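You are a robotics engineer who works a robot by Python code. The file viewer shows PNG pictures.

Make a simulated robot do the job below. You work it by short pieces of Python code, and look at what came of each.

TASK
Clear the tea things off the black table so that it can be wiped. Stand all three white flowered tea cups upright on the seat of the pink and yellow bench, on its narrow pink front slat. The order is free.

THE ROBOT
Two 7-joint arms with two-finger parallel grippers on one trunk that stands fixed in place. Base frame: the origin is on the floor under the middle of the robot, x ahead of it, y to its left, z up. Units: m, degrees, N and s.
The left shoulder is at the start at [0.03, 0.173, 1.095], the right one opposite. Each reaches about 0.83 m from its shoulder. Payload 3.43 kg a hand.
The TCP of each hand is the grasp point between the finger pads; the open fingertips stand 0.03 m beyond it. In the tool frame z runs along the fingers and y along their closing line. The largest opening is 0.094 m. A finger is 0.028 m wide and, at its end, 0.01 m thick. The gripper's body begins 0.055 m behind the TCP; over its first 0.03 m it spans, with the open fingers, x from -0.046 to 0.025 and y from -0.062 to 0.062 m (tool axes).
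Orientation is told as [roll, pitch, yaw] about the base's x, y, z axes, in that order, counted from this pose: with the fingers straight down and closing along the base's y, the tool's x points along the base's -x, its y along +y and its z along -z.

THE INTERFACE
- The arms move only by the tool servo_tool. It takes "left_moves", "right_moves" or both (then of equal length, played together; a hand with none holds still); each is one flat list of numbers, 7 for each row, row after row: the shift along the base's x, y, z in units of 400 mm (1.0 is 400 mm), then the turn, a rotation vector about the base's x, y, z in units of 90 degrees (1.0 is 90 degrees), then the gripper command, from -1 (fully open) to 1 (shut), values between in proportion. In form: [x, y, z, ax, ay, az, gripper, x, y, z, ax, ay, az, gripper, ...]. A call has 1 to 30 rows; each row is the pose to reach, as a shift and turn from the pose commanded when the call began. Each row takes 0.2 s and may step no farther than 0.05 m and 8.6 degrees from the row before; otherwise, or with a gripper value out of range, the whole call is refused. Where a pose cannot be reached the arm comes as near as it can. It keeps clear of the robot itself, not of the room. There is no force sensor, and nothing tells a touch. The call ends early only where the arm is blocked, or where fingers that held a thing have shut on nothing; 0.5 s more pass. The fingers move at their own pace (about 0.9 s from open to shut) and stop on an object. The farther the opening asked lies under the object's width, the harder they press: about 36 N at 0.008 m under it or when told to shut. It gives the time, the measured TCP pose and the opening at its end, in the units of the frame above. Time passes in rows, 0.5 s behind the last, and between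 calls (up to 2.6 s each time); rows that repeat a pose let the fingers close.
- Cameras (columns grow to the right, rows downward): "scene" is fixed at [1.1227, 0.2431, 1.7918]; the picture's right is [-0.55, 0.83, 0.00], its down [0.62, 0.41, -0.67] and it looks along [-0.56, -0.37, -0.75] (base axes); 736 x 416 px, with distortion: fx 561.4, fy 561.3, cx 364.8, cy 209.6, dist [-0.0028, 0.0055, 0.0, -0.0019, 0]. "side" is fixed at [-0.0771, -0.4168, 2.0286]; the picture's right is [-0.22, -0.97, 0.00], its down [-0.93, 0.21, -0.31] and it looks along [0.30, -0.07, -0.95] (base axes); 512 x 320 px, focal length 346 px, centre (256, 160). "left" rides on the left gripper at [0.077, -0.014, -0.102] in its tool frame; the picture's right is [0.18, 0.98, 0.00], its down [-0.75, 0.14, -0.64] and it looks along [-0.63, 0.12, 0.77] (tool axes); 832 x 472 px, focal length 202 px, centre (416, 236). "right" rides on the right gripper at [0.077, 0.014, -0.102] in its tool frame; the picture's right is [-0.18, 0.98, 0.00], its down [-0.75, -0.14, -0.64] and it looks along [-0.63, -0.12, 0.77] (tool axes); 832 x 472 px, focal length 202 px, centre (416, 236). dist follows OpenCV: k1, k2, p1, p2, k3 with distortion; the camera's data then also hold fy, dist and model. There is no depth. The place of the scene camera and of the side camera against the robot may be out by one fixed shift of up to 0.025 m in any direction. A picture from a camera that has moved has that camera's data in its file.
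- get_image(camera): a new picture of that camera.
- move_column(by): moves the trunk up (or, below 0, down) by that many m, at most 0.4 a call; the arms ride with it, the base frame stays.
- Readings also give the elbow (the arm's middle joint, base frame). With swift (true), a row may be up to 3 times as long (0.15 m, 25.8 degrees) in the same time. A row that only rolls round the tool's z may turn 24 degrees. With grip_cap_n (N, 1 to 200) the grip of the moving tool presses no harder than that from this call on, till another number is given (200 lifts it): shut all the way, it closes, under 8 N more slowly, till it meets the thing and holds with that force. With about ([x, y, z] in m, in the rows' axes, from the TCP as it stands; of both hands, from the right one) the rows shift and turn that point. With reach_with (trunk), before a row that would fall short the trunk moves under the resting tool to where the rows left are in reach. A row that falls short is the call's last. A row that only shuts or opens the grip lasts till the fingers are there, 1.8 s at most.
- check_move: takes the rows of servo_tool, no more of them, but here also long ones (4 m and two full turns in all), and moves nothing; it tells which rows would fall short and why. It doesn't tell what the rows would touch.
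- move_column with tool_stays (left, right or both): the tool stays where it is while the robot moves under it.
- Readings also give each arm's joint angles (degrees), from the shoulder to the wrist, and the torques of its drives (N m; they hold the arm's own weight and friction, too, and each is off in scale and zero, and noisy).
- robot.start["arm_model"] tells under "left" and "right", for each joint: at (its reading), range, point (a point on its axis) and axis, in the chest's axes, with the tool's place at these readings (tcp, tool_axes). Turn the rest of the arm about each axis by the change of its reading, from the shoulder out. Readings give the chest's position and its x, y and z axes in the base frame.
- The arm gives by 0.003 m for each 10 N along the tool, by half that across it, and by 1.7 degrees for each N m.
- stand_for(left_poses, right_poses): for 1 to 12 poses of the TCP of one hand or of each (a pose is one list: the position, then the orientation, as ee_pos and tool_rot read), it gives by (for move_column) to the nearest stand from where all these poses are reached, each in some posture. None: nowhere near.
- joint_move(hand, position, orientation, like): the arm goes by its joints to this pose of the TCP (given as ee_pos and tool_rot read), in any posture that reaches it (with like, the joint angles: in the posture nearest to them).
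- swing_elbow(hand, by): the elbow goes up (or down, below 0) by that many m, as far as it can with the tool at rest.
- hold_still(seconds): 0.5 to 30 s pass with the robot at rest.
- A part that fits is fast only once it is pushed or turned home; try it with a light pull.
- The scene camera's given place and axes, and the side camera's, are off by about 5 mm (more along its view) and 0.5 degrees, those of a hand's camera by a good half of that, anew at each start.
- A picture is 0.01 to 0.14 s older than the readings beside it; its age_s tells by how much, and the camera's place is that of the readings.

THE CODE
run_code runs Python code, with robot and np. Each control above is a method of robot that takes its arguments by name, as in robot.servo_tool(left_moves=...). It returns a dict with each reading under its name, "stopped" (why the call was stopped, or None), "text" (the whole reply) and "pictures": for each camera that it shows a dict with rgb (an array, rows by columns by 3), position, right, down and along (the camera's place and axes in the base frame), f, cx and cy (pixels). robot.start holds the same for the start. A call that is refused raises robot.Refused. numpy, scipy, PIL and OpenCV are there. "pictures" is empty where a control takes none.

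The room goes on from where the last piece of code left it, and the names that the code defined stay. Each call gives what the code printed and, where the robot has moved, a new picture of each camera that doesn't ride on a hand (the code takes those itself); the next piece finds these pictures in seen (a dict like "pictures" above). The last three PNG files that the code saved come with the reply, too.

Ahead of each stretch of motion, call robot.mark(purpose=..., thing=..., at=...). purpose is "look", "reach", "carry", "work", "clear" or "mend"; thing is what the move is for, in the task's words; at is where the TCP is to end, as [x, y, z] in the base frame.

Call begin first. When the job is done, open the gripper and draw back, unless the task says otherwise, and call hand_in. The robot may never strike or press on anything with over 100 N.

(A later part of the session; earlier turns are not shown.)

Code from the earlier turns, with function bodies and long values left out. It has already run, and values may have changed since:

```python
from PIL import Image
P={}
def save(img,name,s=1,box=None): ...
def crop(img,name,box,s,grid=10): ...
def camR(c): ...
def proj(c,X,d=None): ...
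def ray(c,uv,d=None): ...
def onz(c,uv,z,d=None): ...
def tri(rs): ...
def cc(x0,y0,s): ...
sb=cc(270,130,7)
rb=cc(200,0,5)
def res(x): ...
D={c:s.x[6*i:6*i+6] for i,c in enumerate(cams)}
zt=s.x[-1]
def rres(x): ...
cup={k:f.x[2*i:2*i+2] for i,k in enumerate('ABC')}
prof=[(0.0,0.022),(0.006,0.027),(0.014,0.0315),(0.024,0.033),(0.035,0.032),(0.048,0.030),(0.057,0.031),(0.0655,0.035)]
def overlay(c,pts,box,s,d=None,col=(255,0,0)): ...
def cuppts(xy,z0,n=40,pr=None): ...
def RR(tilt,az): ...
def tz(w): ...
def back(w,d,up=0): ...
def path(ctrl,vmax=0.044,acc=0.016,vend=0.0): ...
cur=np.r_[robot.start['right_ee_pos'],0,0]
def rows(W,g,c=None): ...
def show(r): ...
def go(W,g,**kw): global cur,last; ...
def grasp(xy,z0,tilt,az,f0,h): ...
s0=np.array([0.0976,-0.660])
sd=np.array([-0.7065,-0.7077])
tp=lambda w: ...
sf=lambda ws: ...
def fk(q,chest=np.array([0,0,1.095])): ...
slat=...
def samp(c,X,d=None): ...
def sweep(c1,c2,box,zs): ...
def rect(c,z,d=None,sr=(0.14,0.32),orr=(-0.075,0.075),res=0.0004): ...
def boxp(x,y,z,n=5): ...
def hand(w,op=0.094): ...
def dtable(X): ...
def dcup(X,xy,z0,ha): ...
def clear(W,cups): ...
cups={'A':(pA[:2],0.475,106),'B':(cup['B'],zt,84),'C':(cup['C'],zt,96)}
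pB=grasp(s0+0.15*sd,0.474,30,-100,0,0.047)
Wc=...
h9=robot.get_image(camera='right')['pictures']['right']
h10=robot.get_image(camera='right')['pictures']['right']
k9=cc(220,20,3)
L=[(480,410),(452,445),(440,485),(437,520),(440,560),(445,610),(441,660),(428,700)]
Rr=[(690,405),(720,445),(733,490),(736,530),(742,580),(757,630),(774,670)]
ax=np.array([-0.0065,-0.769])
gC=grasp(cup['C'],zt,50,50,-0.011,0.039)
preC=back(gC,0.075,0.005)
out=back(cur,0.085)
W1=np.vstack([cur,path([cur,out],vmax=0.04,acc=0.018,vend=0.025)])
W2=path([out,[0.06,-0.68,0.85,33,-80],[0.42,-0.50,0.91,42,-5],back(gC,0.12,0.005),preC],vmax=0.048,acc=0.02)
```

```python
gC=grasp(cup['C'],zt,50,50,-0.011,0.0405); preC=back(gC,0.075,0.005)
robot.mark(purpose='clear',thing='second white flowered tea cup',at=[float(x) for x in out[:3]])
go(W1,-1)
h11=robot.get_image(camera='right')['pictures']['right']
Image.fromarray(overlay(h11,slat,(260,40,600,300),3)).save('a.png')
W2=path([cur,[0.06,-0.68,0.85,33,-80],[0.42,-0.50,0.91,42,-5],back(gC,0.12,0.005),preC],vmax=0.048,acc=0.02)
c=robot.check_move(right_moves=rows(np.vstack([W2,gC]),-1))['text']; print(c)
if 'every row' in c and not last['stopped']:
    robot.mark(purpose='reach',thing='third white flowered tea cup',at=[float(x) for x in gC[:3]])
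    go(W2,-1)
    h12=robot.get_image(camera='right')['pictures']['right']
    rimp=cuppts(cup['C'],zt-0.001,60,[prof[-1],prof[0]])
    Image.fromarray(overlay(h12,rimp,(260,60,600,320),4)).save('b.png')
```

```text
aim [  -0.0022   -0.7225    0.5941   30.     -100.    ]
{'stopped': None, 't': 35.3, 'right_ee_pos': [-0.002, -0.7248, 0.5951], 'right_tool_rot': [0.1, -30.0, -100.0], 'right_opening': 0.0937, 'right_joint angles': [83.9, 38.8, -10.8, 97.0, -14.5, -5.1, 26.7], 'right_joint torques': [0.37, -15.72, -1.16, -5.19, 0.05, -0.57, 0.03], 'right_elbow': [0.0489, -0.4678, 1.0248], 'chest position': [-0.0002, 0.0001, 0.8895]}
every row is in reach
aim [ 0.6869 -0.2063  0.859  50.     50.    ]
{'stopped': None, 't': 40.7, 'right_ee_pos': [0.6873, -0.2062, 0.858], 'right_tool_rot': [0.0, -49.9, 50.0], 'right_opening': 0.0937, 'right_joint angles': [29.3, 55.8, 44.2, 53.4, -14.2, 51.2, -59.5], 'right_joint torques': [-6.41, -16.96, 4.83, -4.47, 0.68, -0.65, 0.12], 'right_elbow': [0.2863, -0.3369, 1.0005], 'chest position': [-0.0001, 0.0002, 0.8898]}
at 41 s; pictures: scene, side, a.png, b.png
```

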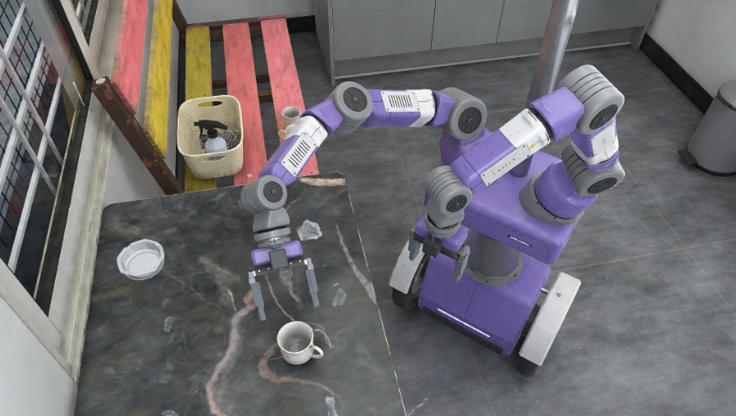

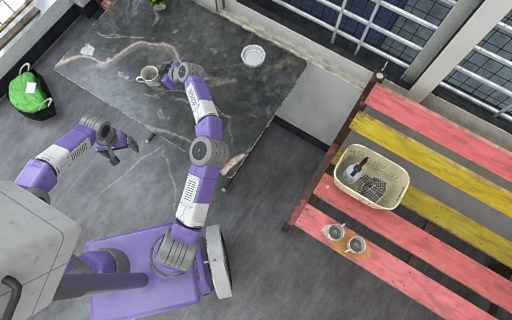

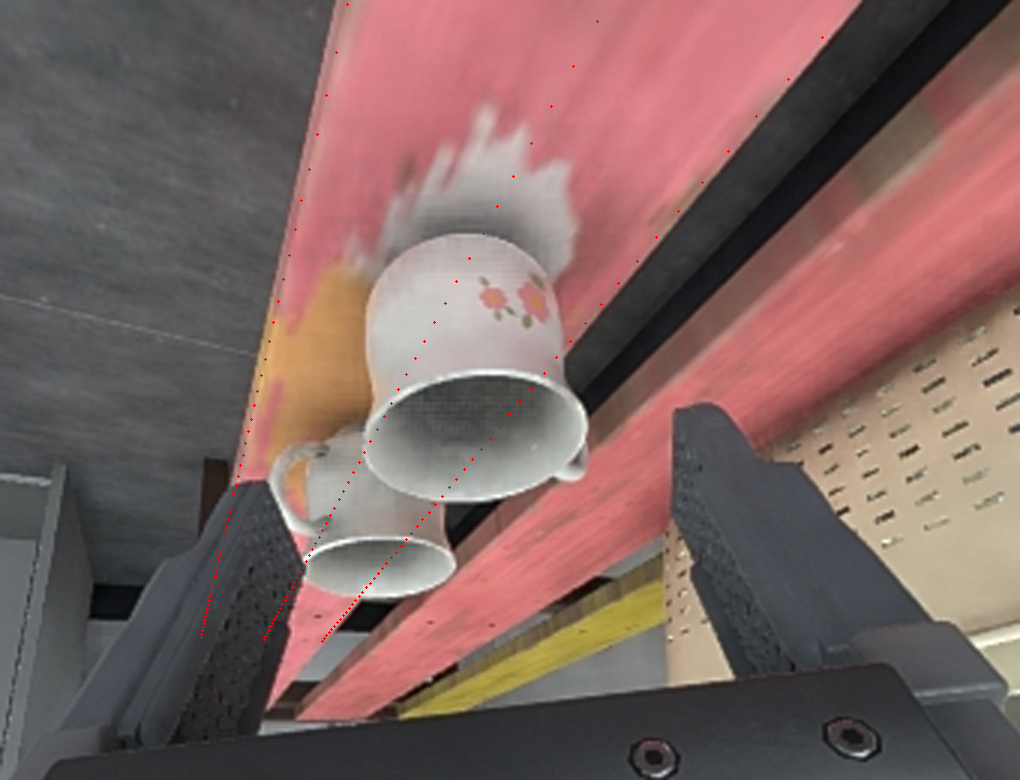

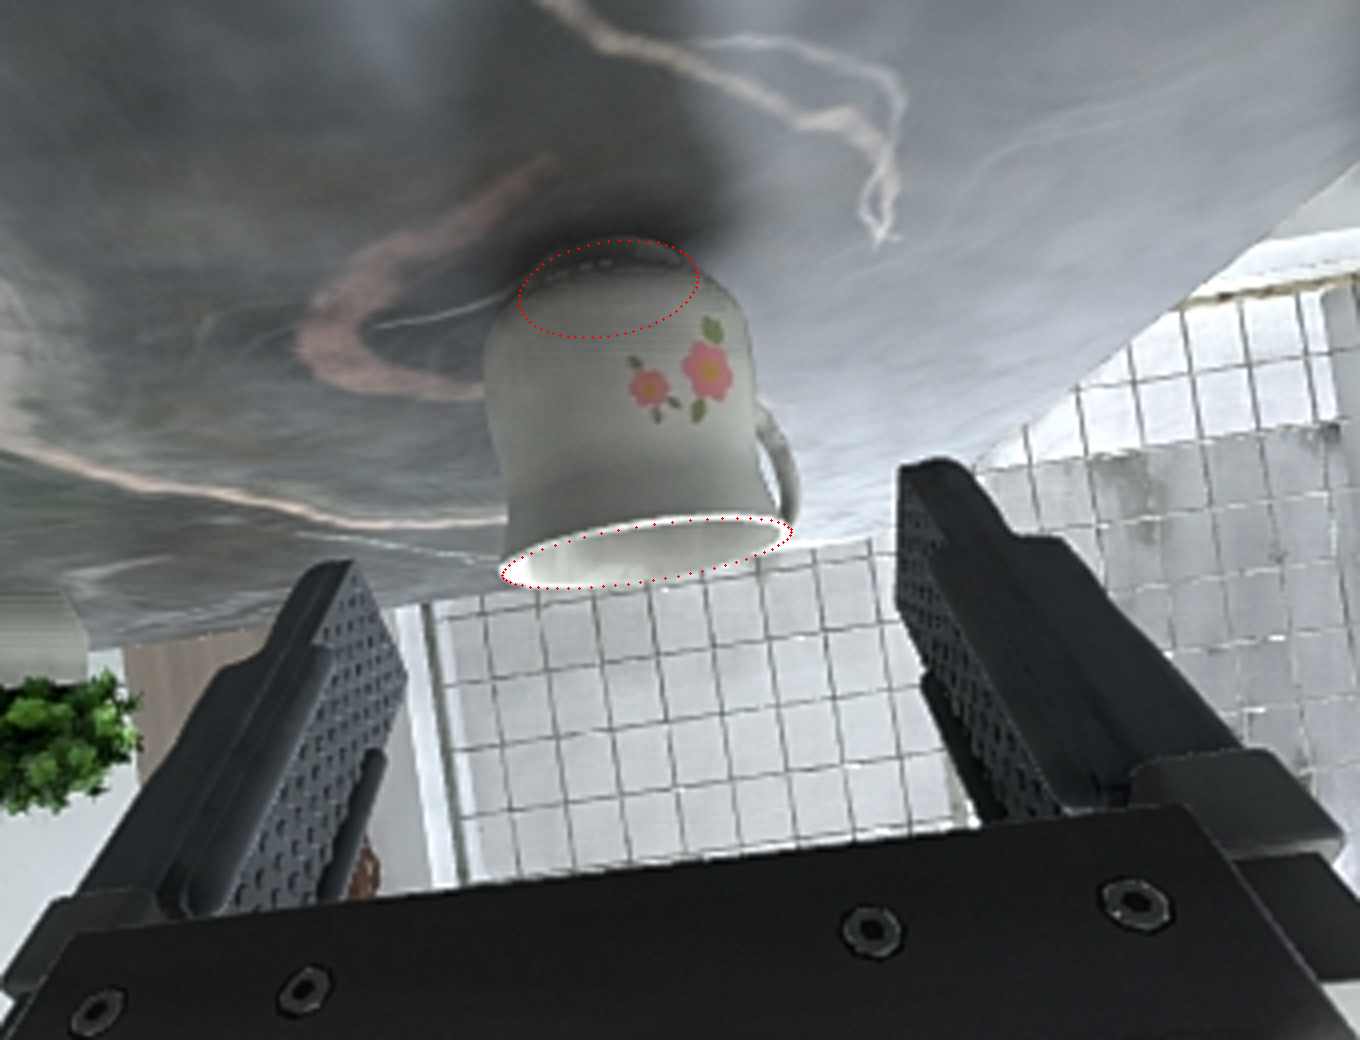

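```python
W=path([cur,gC],vmax=0.028,acc=0.011)
W=np.vstack([W,W[-1]]); g=[-1]*(len(W)-1)+[1]
go(W,g,grip_cap_n=18)
h13=robot.get_image(camera='right')['pictures']['right']
Image.fromarray(overlay(h13,rimp,(260,80,600,340),3)).save('a.png')
pC=grasp(s0+0.05*sd,0.4745,50,-97,-0.012,0.0405)
Wc=path([cur,cur+[-0.015,-0.012,0.07,0,0],[0.45,-0.52,0.88,50,-18],[0.11,-0.71,0.85,50,-86],back(pC,0,0.14),back(pC,0,0.03)],vmax=0.046,acc=0.016)
print(len(Wc)); print(Wc); clear(np.vstack([Wc,pC]),{'A':cups['A'],'B':cups['B']})
print([float(round(dtable(np.vstack([hand(w),cuppts(w[:2],w[2]-0.042)])),3)) for w in Wc])
print(robot.check_move(right_moves=rows(np.vstack([Wc,pC]),1))['text'])
# basket rim corners
for zz in (0.60,0.62): print([onz(P['side'],sb(*q),zz,D['side']) for q in [(450,300),(480,350),(840,555)]])
```

```text
aim [ 0.7238 -0.1622  0.8058 50.     50.    ]
{'stopped': None, 't': 44.2, 'right_ee_pos': [0.7233, -0.1632, 0.8061], 'right_tool_rot': [0.0, -49.9, 50.0], 'right_opening': 0.0669, 'right_joint angles': [21.4, 66.9, 41.5, 41.3, -16.1, 50.3, -60.4], 'right_joint torques': [-6.19, -18.12, 4.52, -4.05, 0.76, -0.58, 0.07], 'right_elbow': [0.3256, -0.2914, 0.9556], 'chest position': [-0.0002, 0.0002, 0.8898]}
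28
[[  0.7214  -0.1645   0.8145  50.      49.8591]
 [  0.7114  -0.1756   0.8336  50.      48.3126]
 [  0.69    -0.2019   0.8533  50.      43.7818]
 [  0.6636  -0.2358   0.8657  50.      37.5191]
 [  0.6368  -0.271    0.8727  50.      30.8258]
 [  0.6098  -0.3066   0.8763  50.      23.9324]
 [  0.5829  -0.3424   0.8778  50.      16.9269]
 [  0.5556  -0.3779   0.8782  50.       9.8248]
 [  0.5268  -0.4122   0.8781  50.       2.5979]
 [  0.4967  -0.4454   0.8776  50.      -4.748 ]
 [  0.4651  -0.4771   0.8767  50.     -12.2042]
 [  0.4321  -0.5074   0.8754  50.     -19.7592]
 [  0.3977  -0.5361   0.8736  50.     -27.3994]
 [  0.362   -0.563    0.8714  50.     -35.0996]
 [  0.3252  -0.5879   0.8687  50.     -42.8062]
 [  0.2874  -0.6108   0.8656  50.     -50.5128]
 [  0.2489  -0.6321   0.8614  50.     -58.2193]
 [  0.2106  -0.6524   0.854   50.     -65.9259]
 [  0.1725  -0.6714   0.8419  50.     -73.6325]
 [  0.1356  -0.6875   0.8223  50.     -81.1471]
 [  0.1046  -0.6973   0.792   50.     -87.6151]
 [  0.0866  -0.6966   0.7514  50.     -91.563 ]
 [  0.0776  -0.6914   0.7078  50.     -93.7047]
 [  0.0709  -0.6876   0.6637  50.     -95.2934]
 [  0.0665  -0.685    0.6192  50.     -96.3498]
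 [  0.0643  -0.6838   0.5795  50.     -96.862 ]
 [  0.0638  -0.6835   0.5548  50.     -96.9891]
 [  0.0637  -0.6835   0.545   50.     -97.    ]]
table 0.0105 {'A': np.float64(0.1173), 'B': np.float64(0.0224)}
[0.007, 0.026, 0.046, 0.058, 0.065, 0.069, 0.071, 0.071, 0.071, 0.07, 0.069, 0.068, 0.066, 0.071, 0.082, 0.108, 0.137, 0.156, 0.171, 0.182, 0.19, 0.193, 0.169, 0.154, 0.151, 0.151, 0.151, 0.151]
every row is in reach
[array([ 0.2283, -0.815 ,  0.6   ]), array([ 0.194 , -0.8237,  0.6   ]), array([ 0.0271, -0.995 ,  0.6   ])]
[array([ 0.2238, -0.8093,  0.62  ]), array([ 0.19  , -0.8179,  0.62  ]), array([ 0.0255, -0.9867,  0.62  ])]
at 44 s; pictures: scene, side, a.png
```

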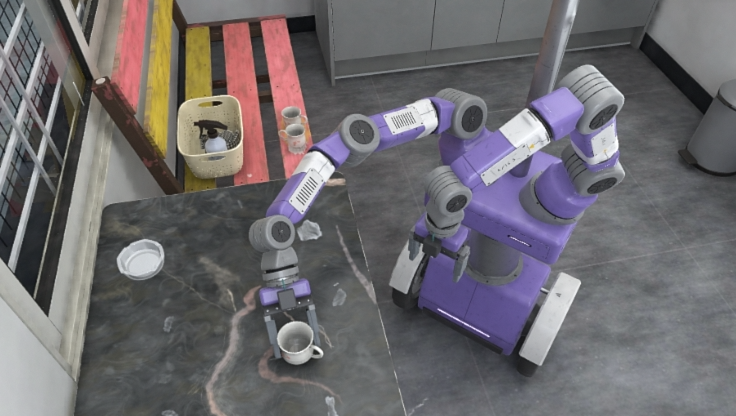

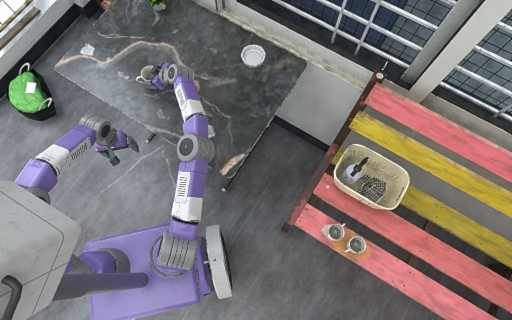

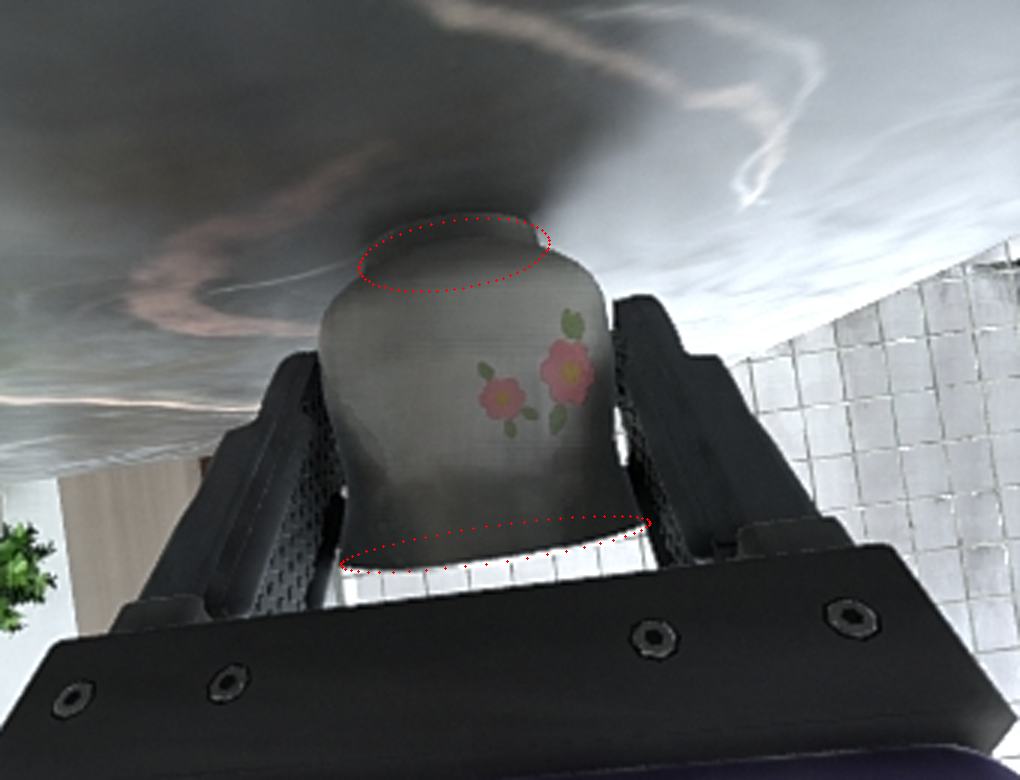

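```python
robot.mark(purpose='carry',thing='third white flowered tea cup',at=[float(x) for x in pC[:3]])
go(Wc,1)
h14=robot.get_image(camera='right')['pictures']['right']
cC=s0+0.05*sd
Image.fromarray(overlay(h14,np.vstack([slat,cuppts(cC,0.475,40,[prof[0]]),cuppts(cC,cur[2]-0.0415,60,[prof[-1],prof[0]])]),(220,20,640,340),3)).save('a.png')
```

```text
aim [  0.0637  -0.6835   0.545   50.     -97.    ]
{'stopped': None, 't': 51.4, 'right_ee_pos': [0.0641, -0.6844, 0.5464], 'right_tool_rot': [-0.2, -50.2, -96.5], 'right_opening': 0.0668, 'right_joint angles': [104.3, 53.2, 27.4, 109.3, 18.2, -54.8, -26.5], 'right_joint torques': [-0.03, -15.9, 2.5, -2.21, -0.15, -0.93, 0.11], 'right_elbow': [-0.0222, -0.4865, 0.9558], 'chest position': [0.0004, 0.0013, 0.891]}
at 51 s; pictures: scene, side, a.png
```

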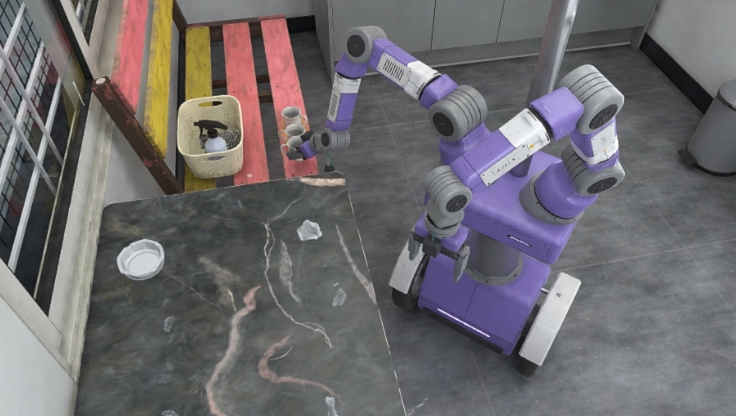

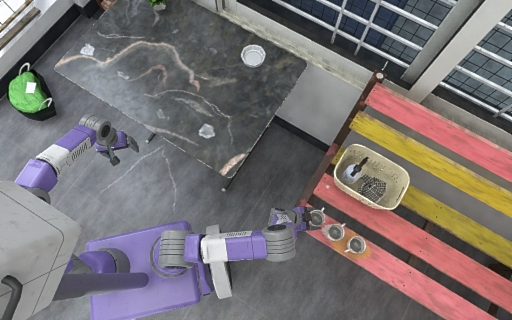

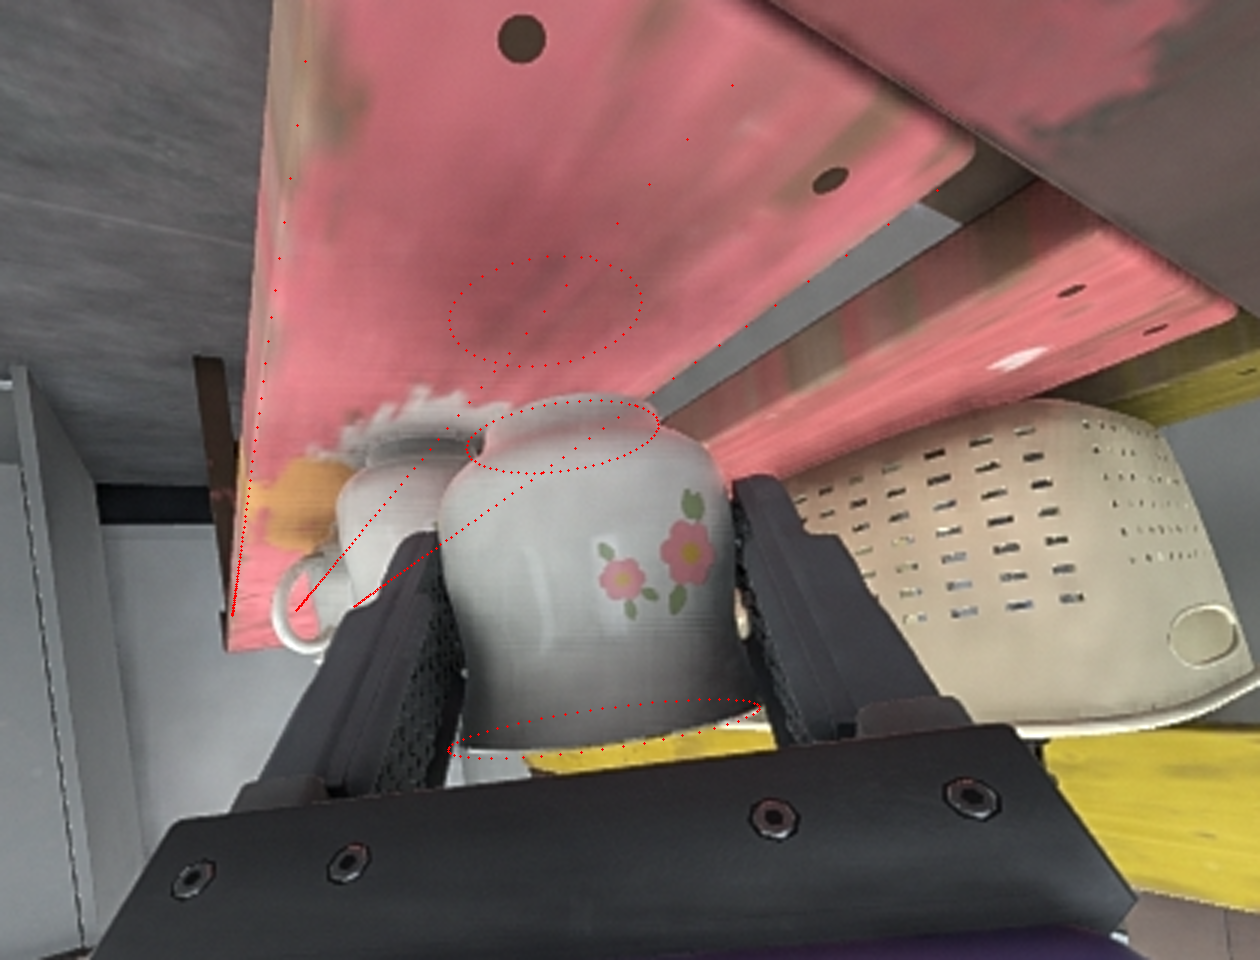

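```python
pC[:2]+=[-0.003,0.003]; pC[2]=0.5138
go(path([cur,pC],vmax=0.016,acc=0.006),1)
h15=robot.get_image(camera='right')['pictures']['right']
Image.fromarray(overlay(h15,slat,(220,20,640,340),3)).save('a.png')
```

```text
aim [  0.0607  -0.6805   0.5138  50.     -97.    ]
{'stopped': None, 't': 52.7, 'right_ee_pos': [0.0608, -0.6823, 0.5157], 'right_tool_rot': [-0.2, -50.4, -96.6], 'right_opening': 0.0663, 'right_joint angles': [103.5, 58.3, 25.9, 105.8, 15.5, -56.0, -25.2], 'right_joint torques': [0.62, -12.99, 1.49, -1.1, 0.06, -0.5, 0.11], 'right_elbow': [-0.023, -0.4923, 0.9232], 'chest position': [0.0004, 0.0015, 0.8911]}
at 53 s; pictures: scene, side, a.png
```

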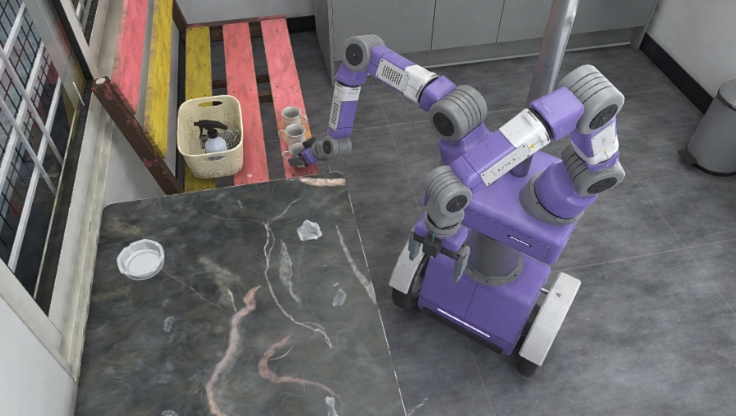

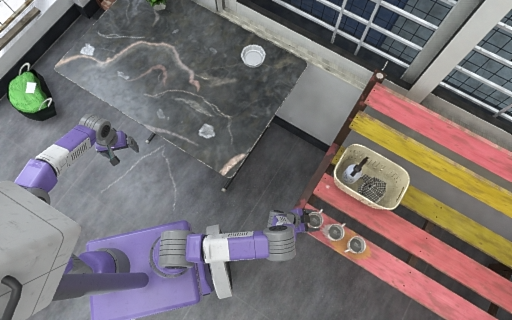

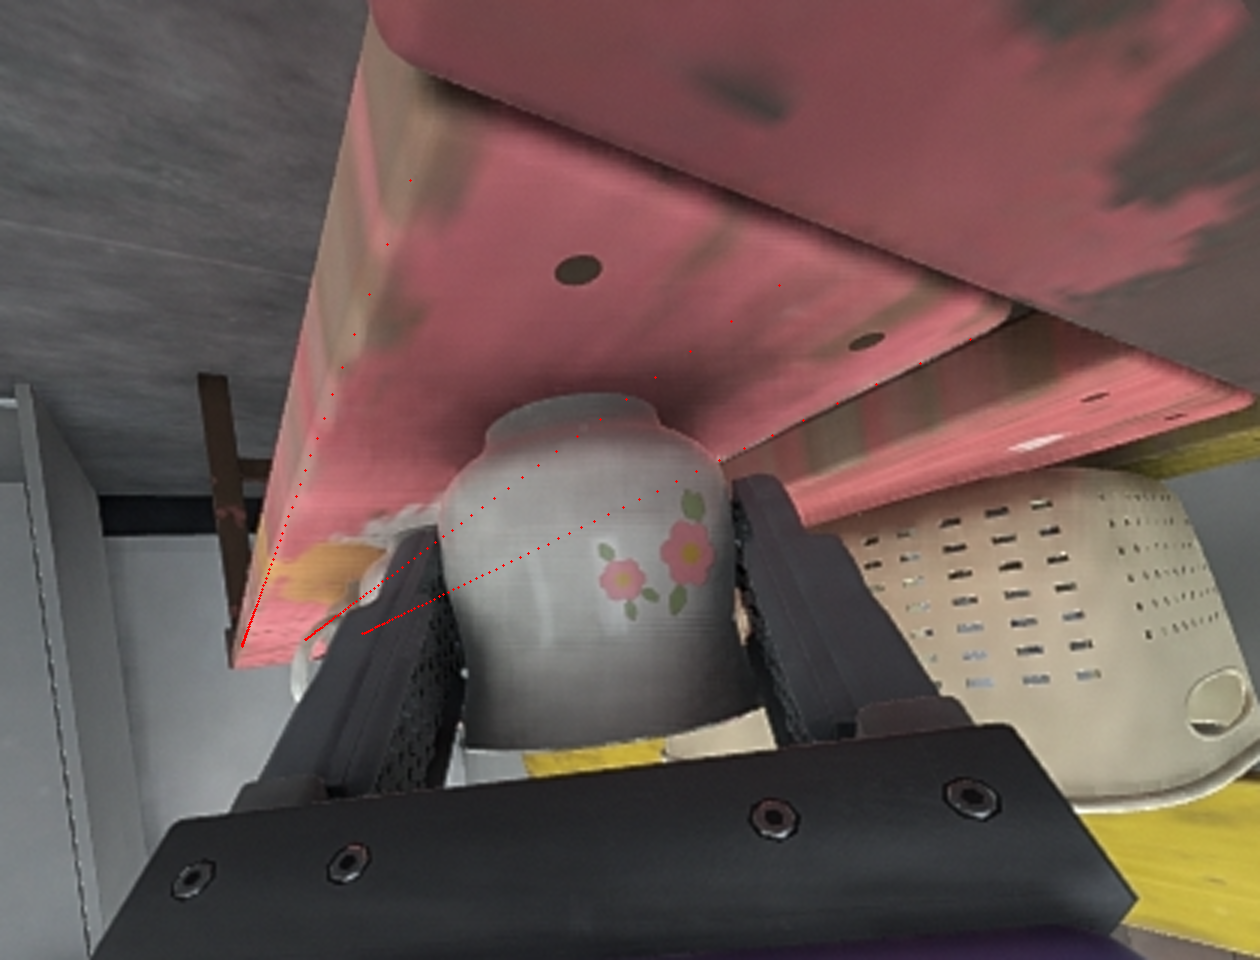

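```python
end=back(cur,0.06,0.12)
W=np.vstack([cur,path([cur,back(cur,0.06,0.015),end],vmax=0.04,acc=0.014)])
cups['C']=(cC+[-0.002,0.002],0.475,-51)
clear(W,cups); c=robot.check_move(right_moves=rows(W,-1))['text']; print(c)
if 'every row' in c:
    robot.mark(purpose='clear',thing='third white flowered tea cup',at=[float(x) for x in end[:3]])
    go(W,-1)
F={c:robot.get_image(camera=c)['pictures'][c] for c in ['scene','side','right']}
pts=np.vstack([cuppts(v[0],0.475,40,[prof[-1]]) for v in cups.values()])
Image.fromarray(np.hstack([overlay(F['side'],pts,(285,180,385,280),8,D['side']),overlay(F['scene'],pts,(245,90,345,190),8,D['scene'])])).save('a.png')
save(F['right']['rgb'][::-1,::-1].copy(),'b.png',2)
```

```text
table 0.124 {'A': np.float64(0.1177), 'B': np.float64(0.0249), 'C': np.float64(0.0109)}
every row is in reach
aim [  0.0663  -0.6349   0.6724  50.     -97.    ]
{'stopped': None, 't': 55.2, 'right_ee_pos': [0.065, -0.6357, 0.6746], 'right_tool_rot': [0.0, -50.2, -97.0], 'right_opening': 0.0941, 'right_joint angles': [109.3, 28.1, 33.6, 131.0, 26.4, -52.0, -23.7], 'right_joint torques': [-0.62, -11.79, 1.59, -3.09, -0.22, -1.08, 0.06], 'right_elbow': [-0.0091, -0.431, 1.0837], 'chest position': [0.0004, 0.0013, 0.8906]}
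at 55 s; pictures: scene, side, a.png, b.png
```

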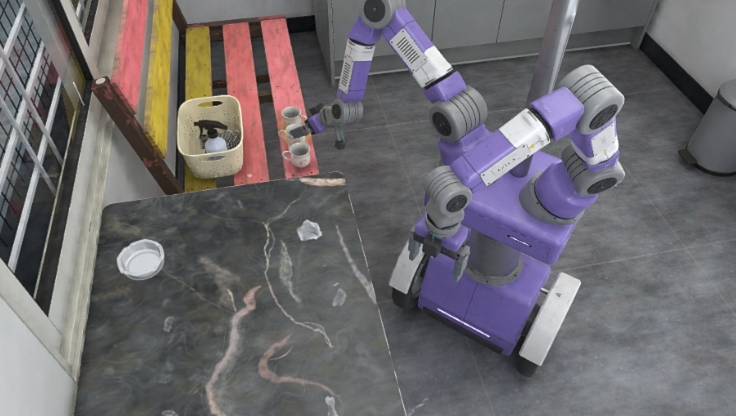

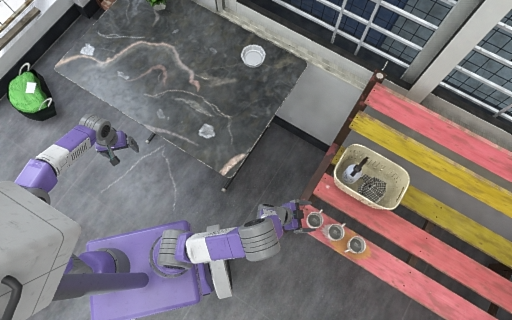

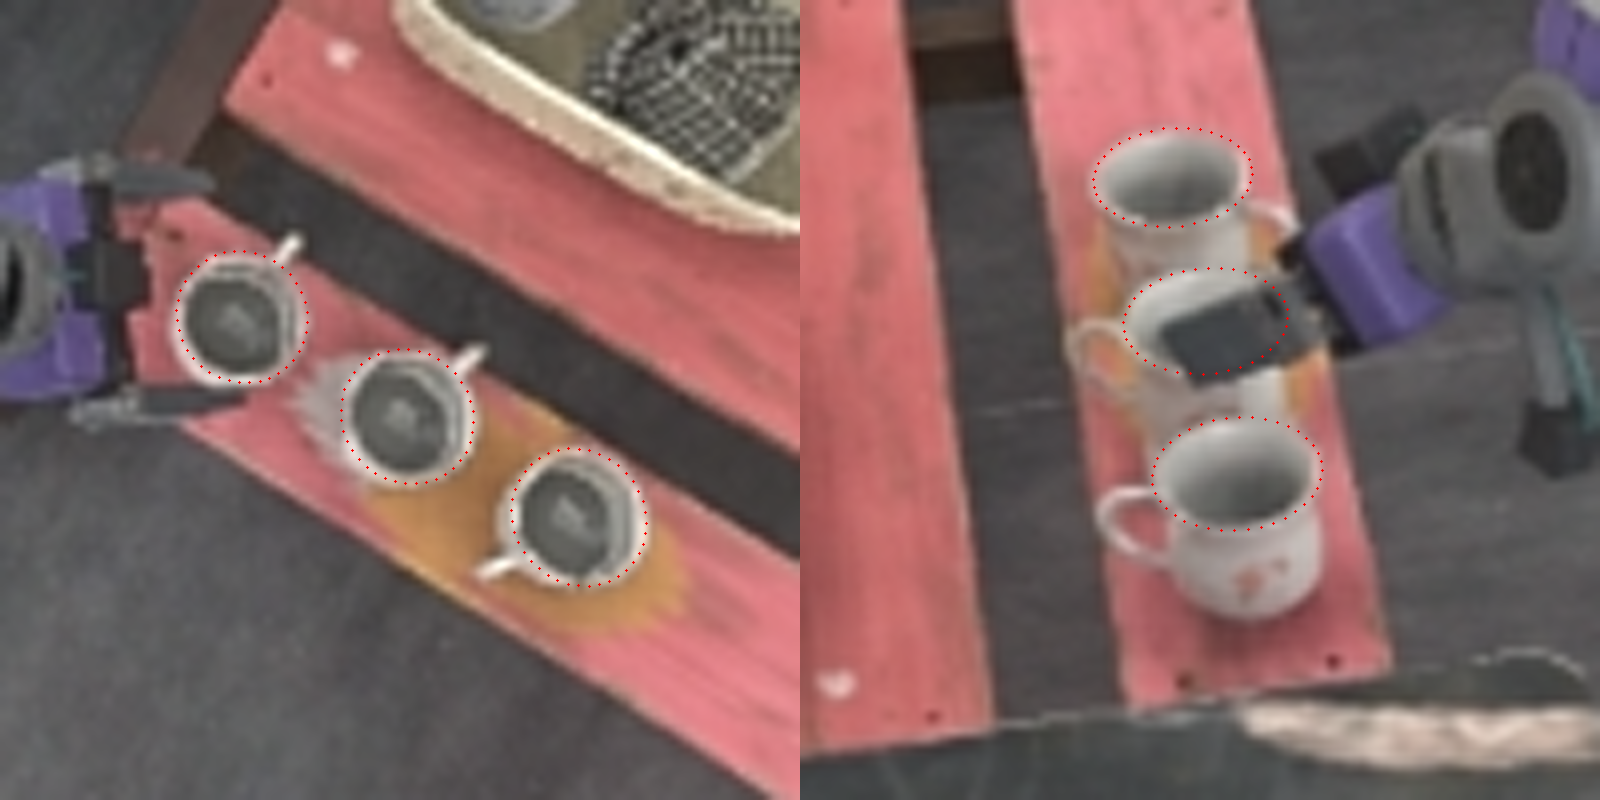

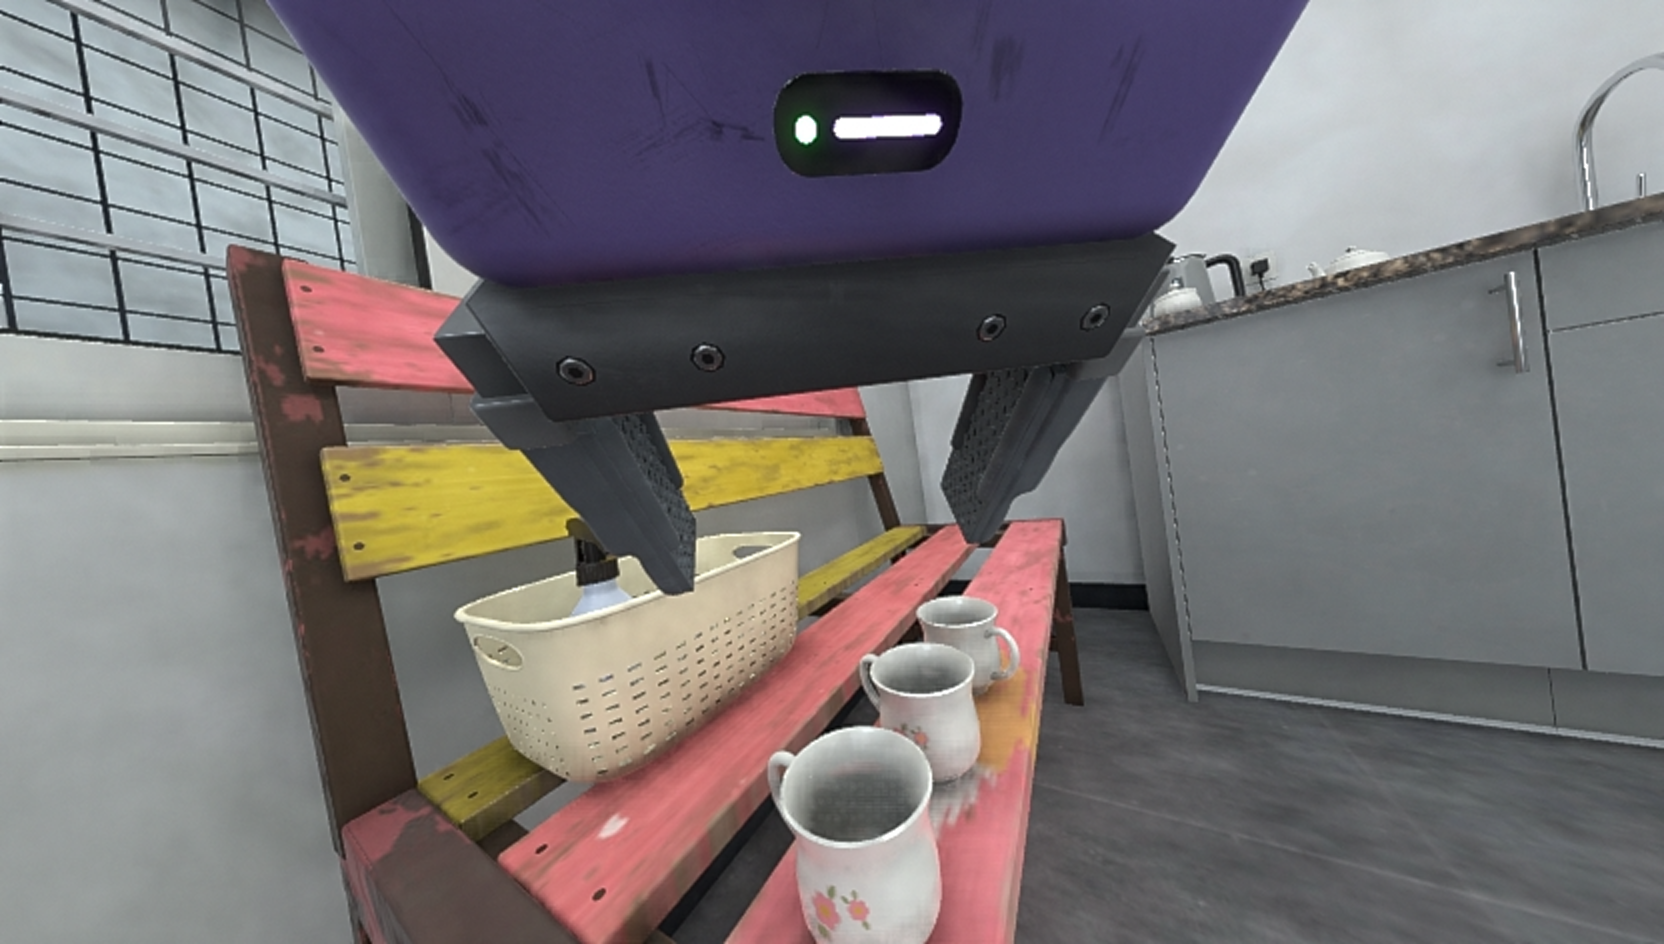

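Request:
hand_in()

```text
Handed in.
```

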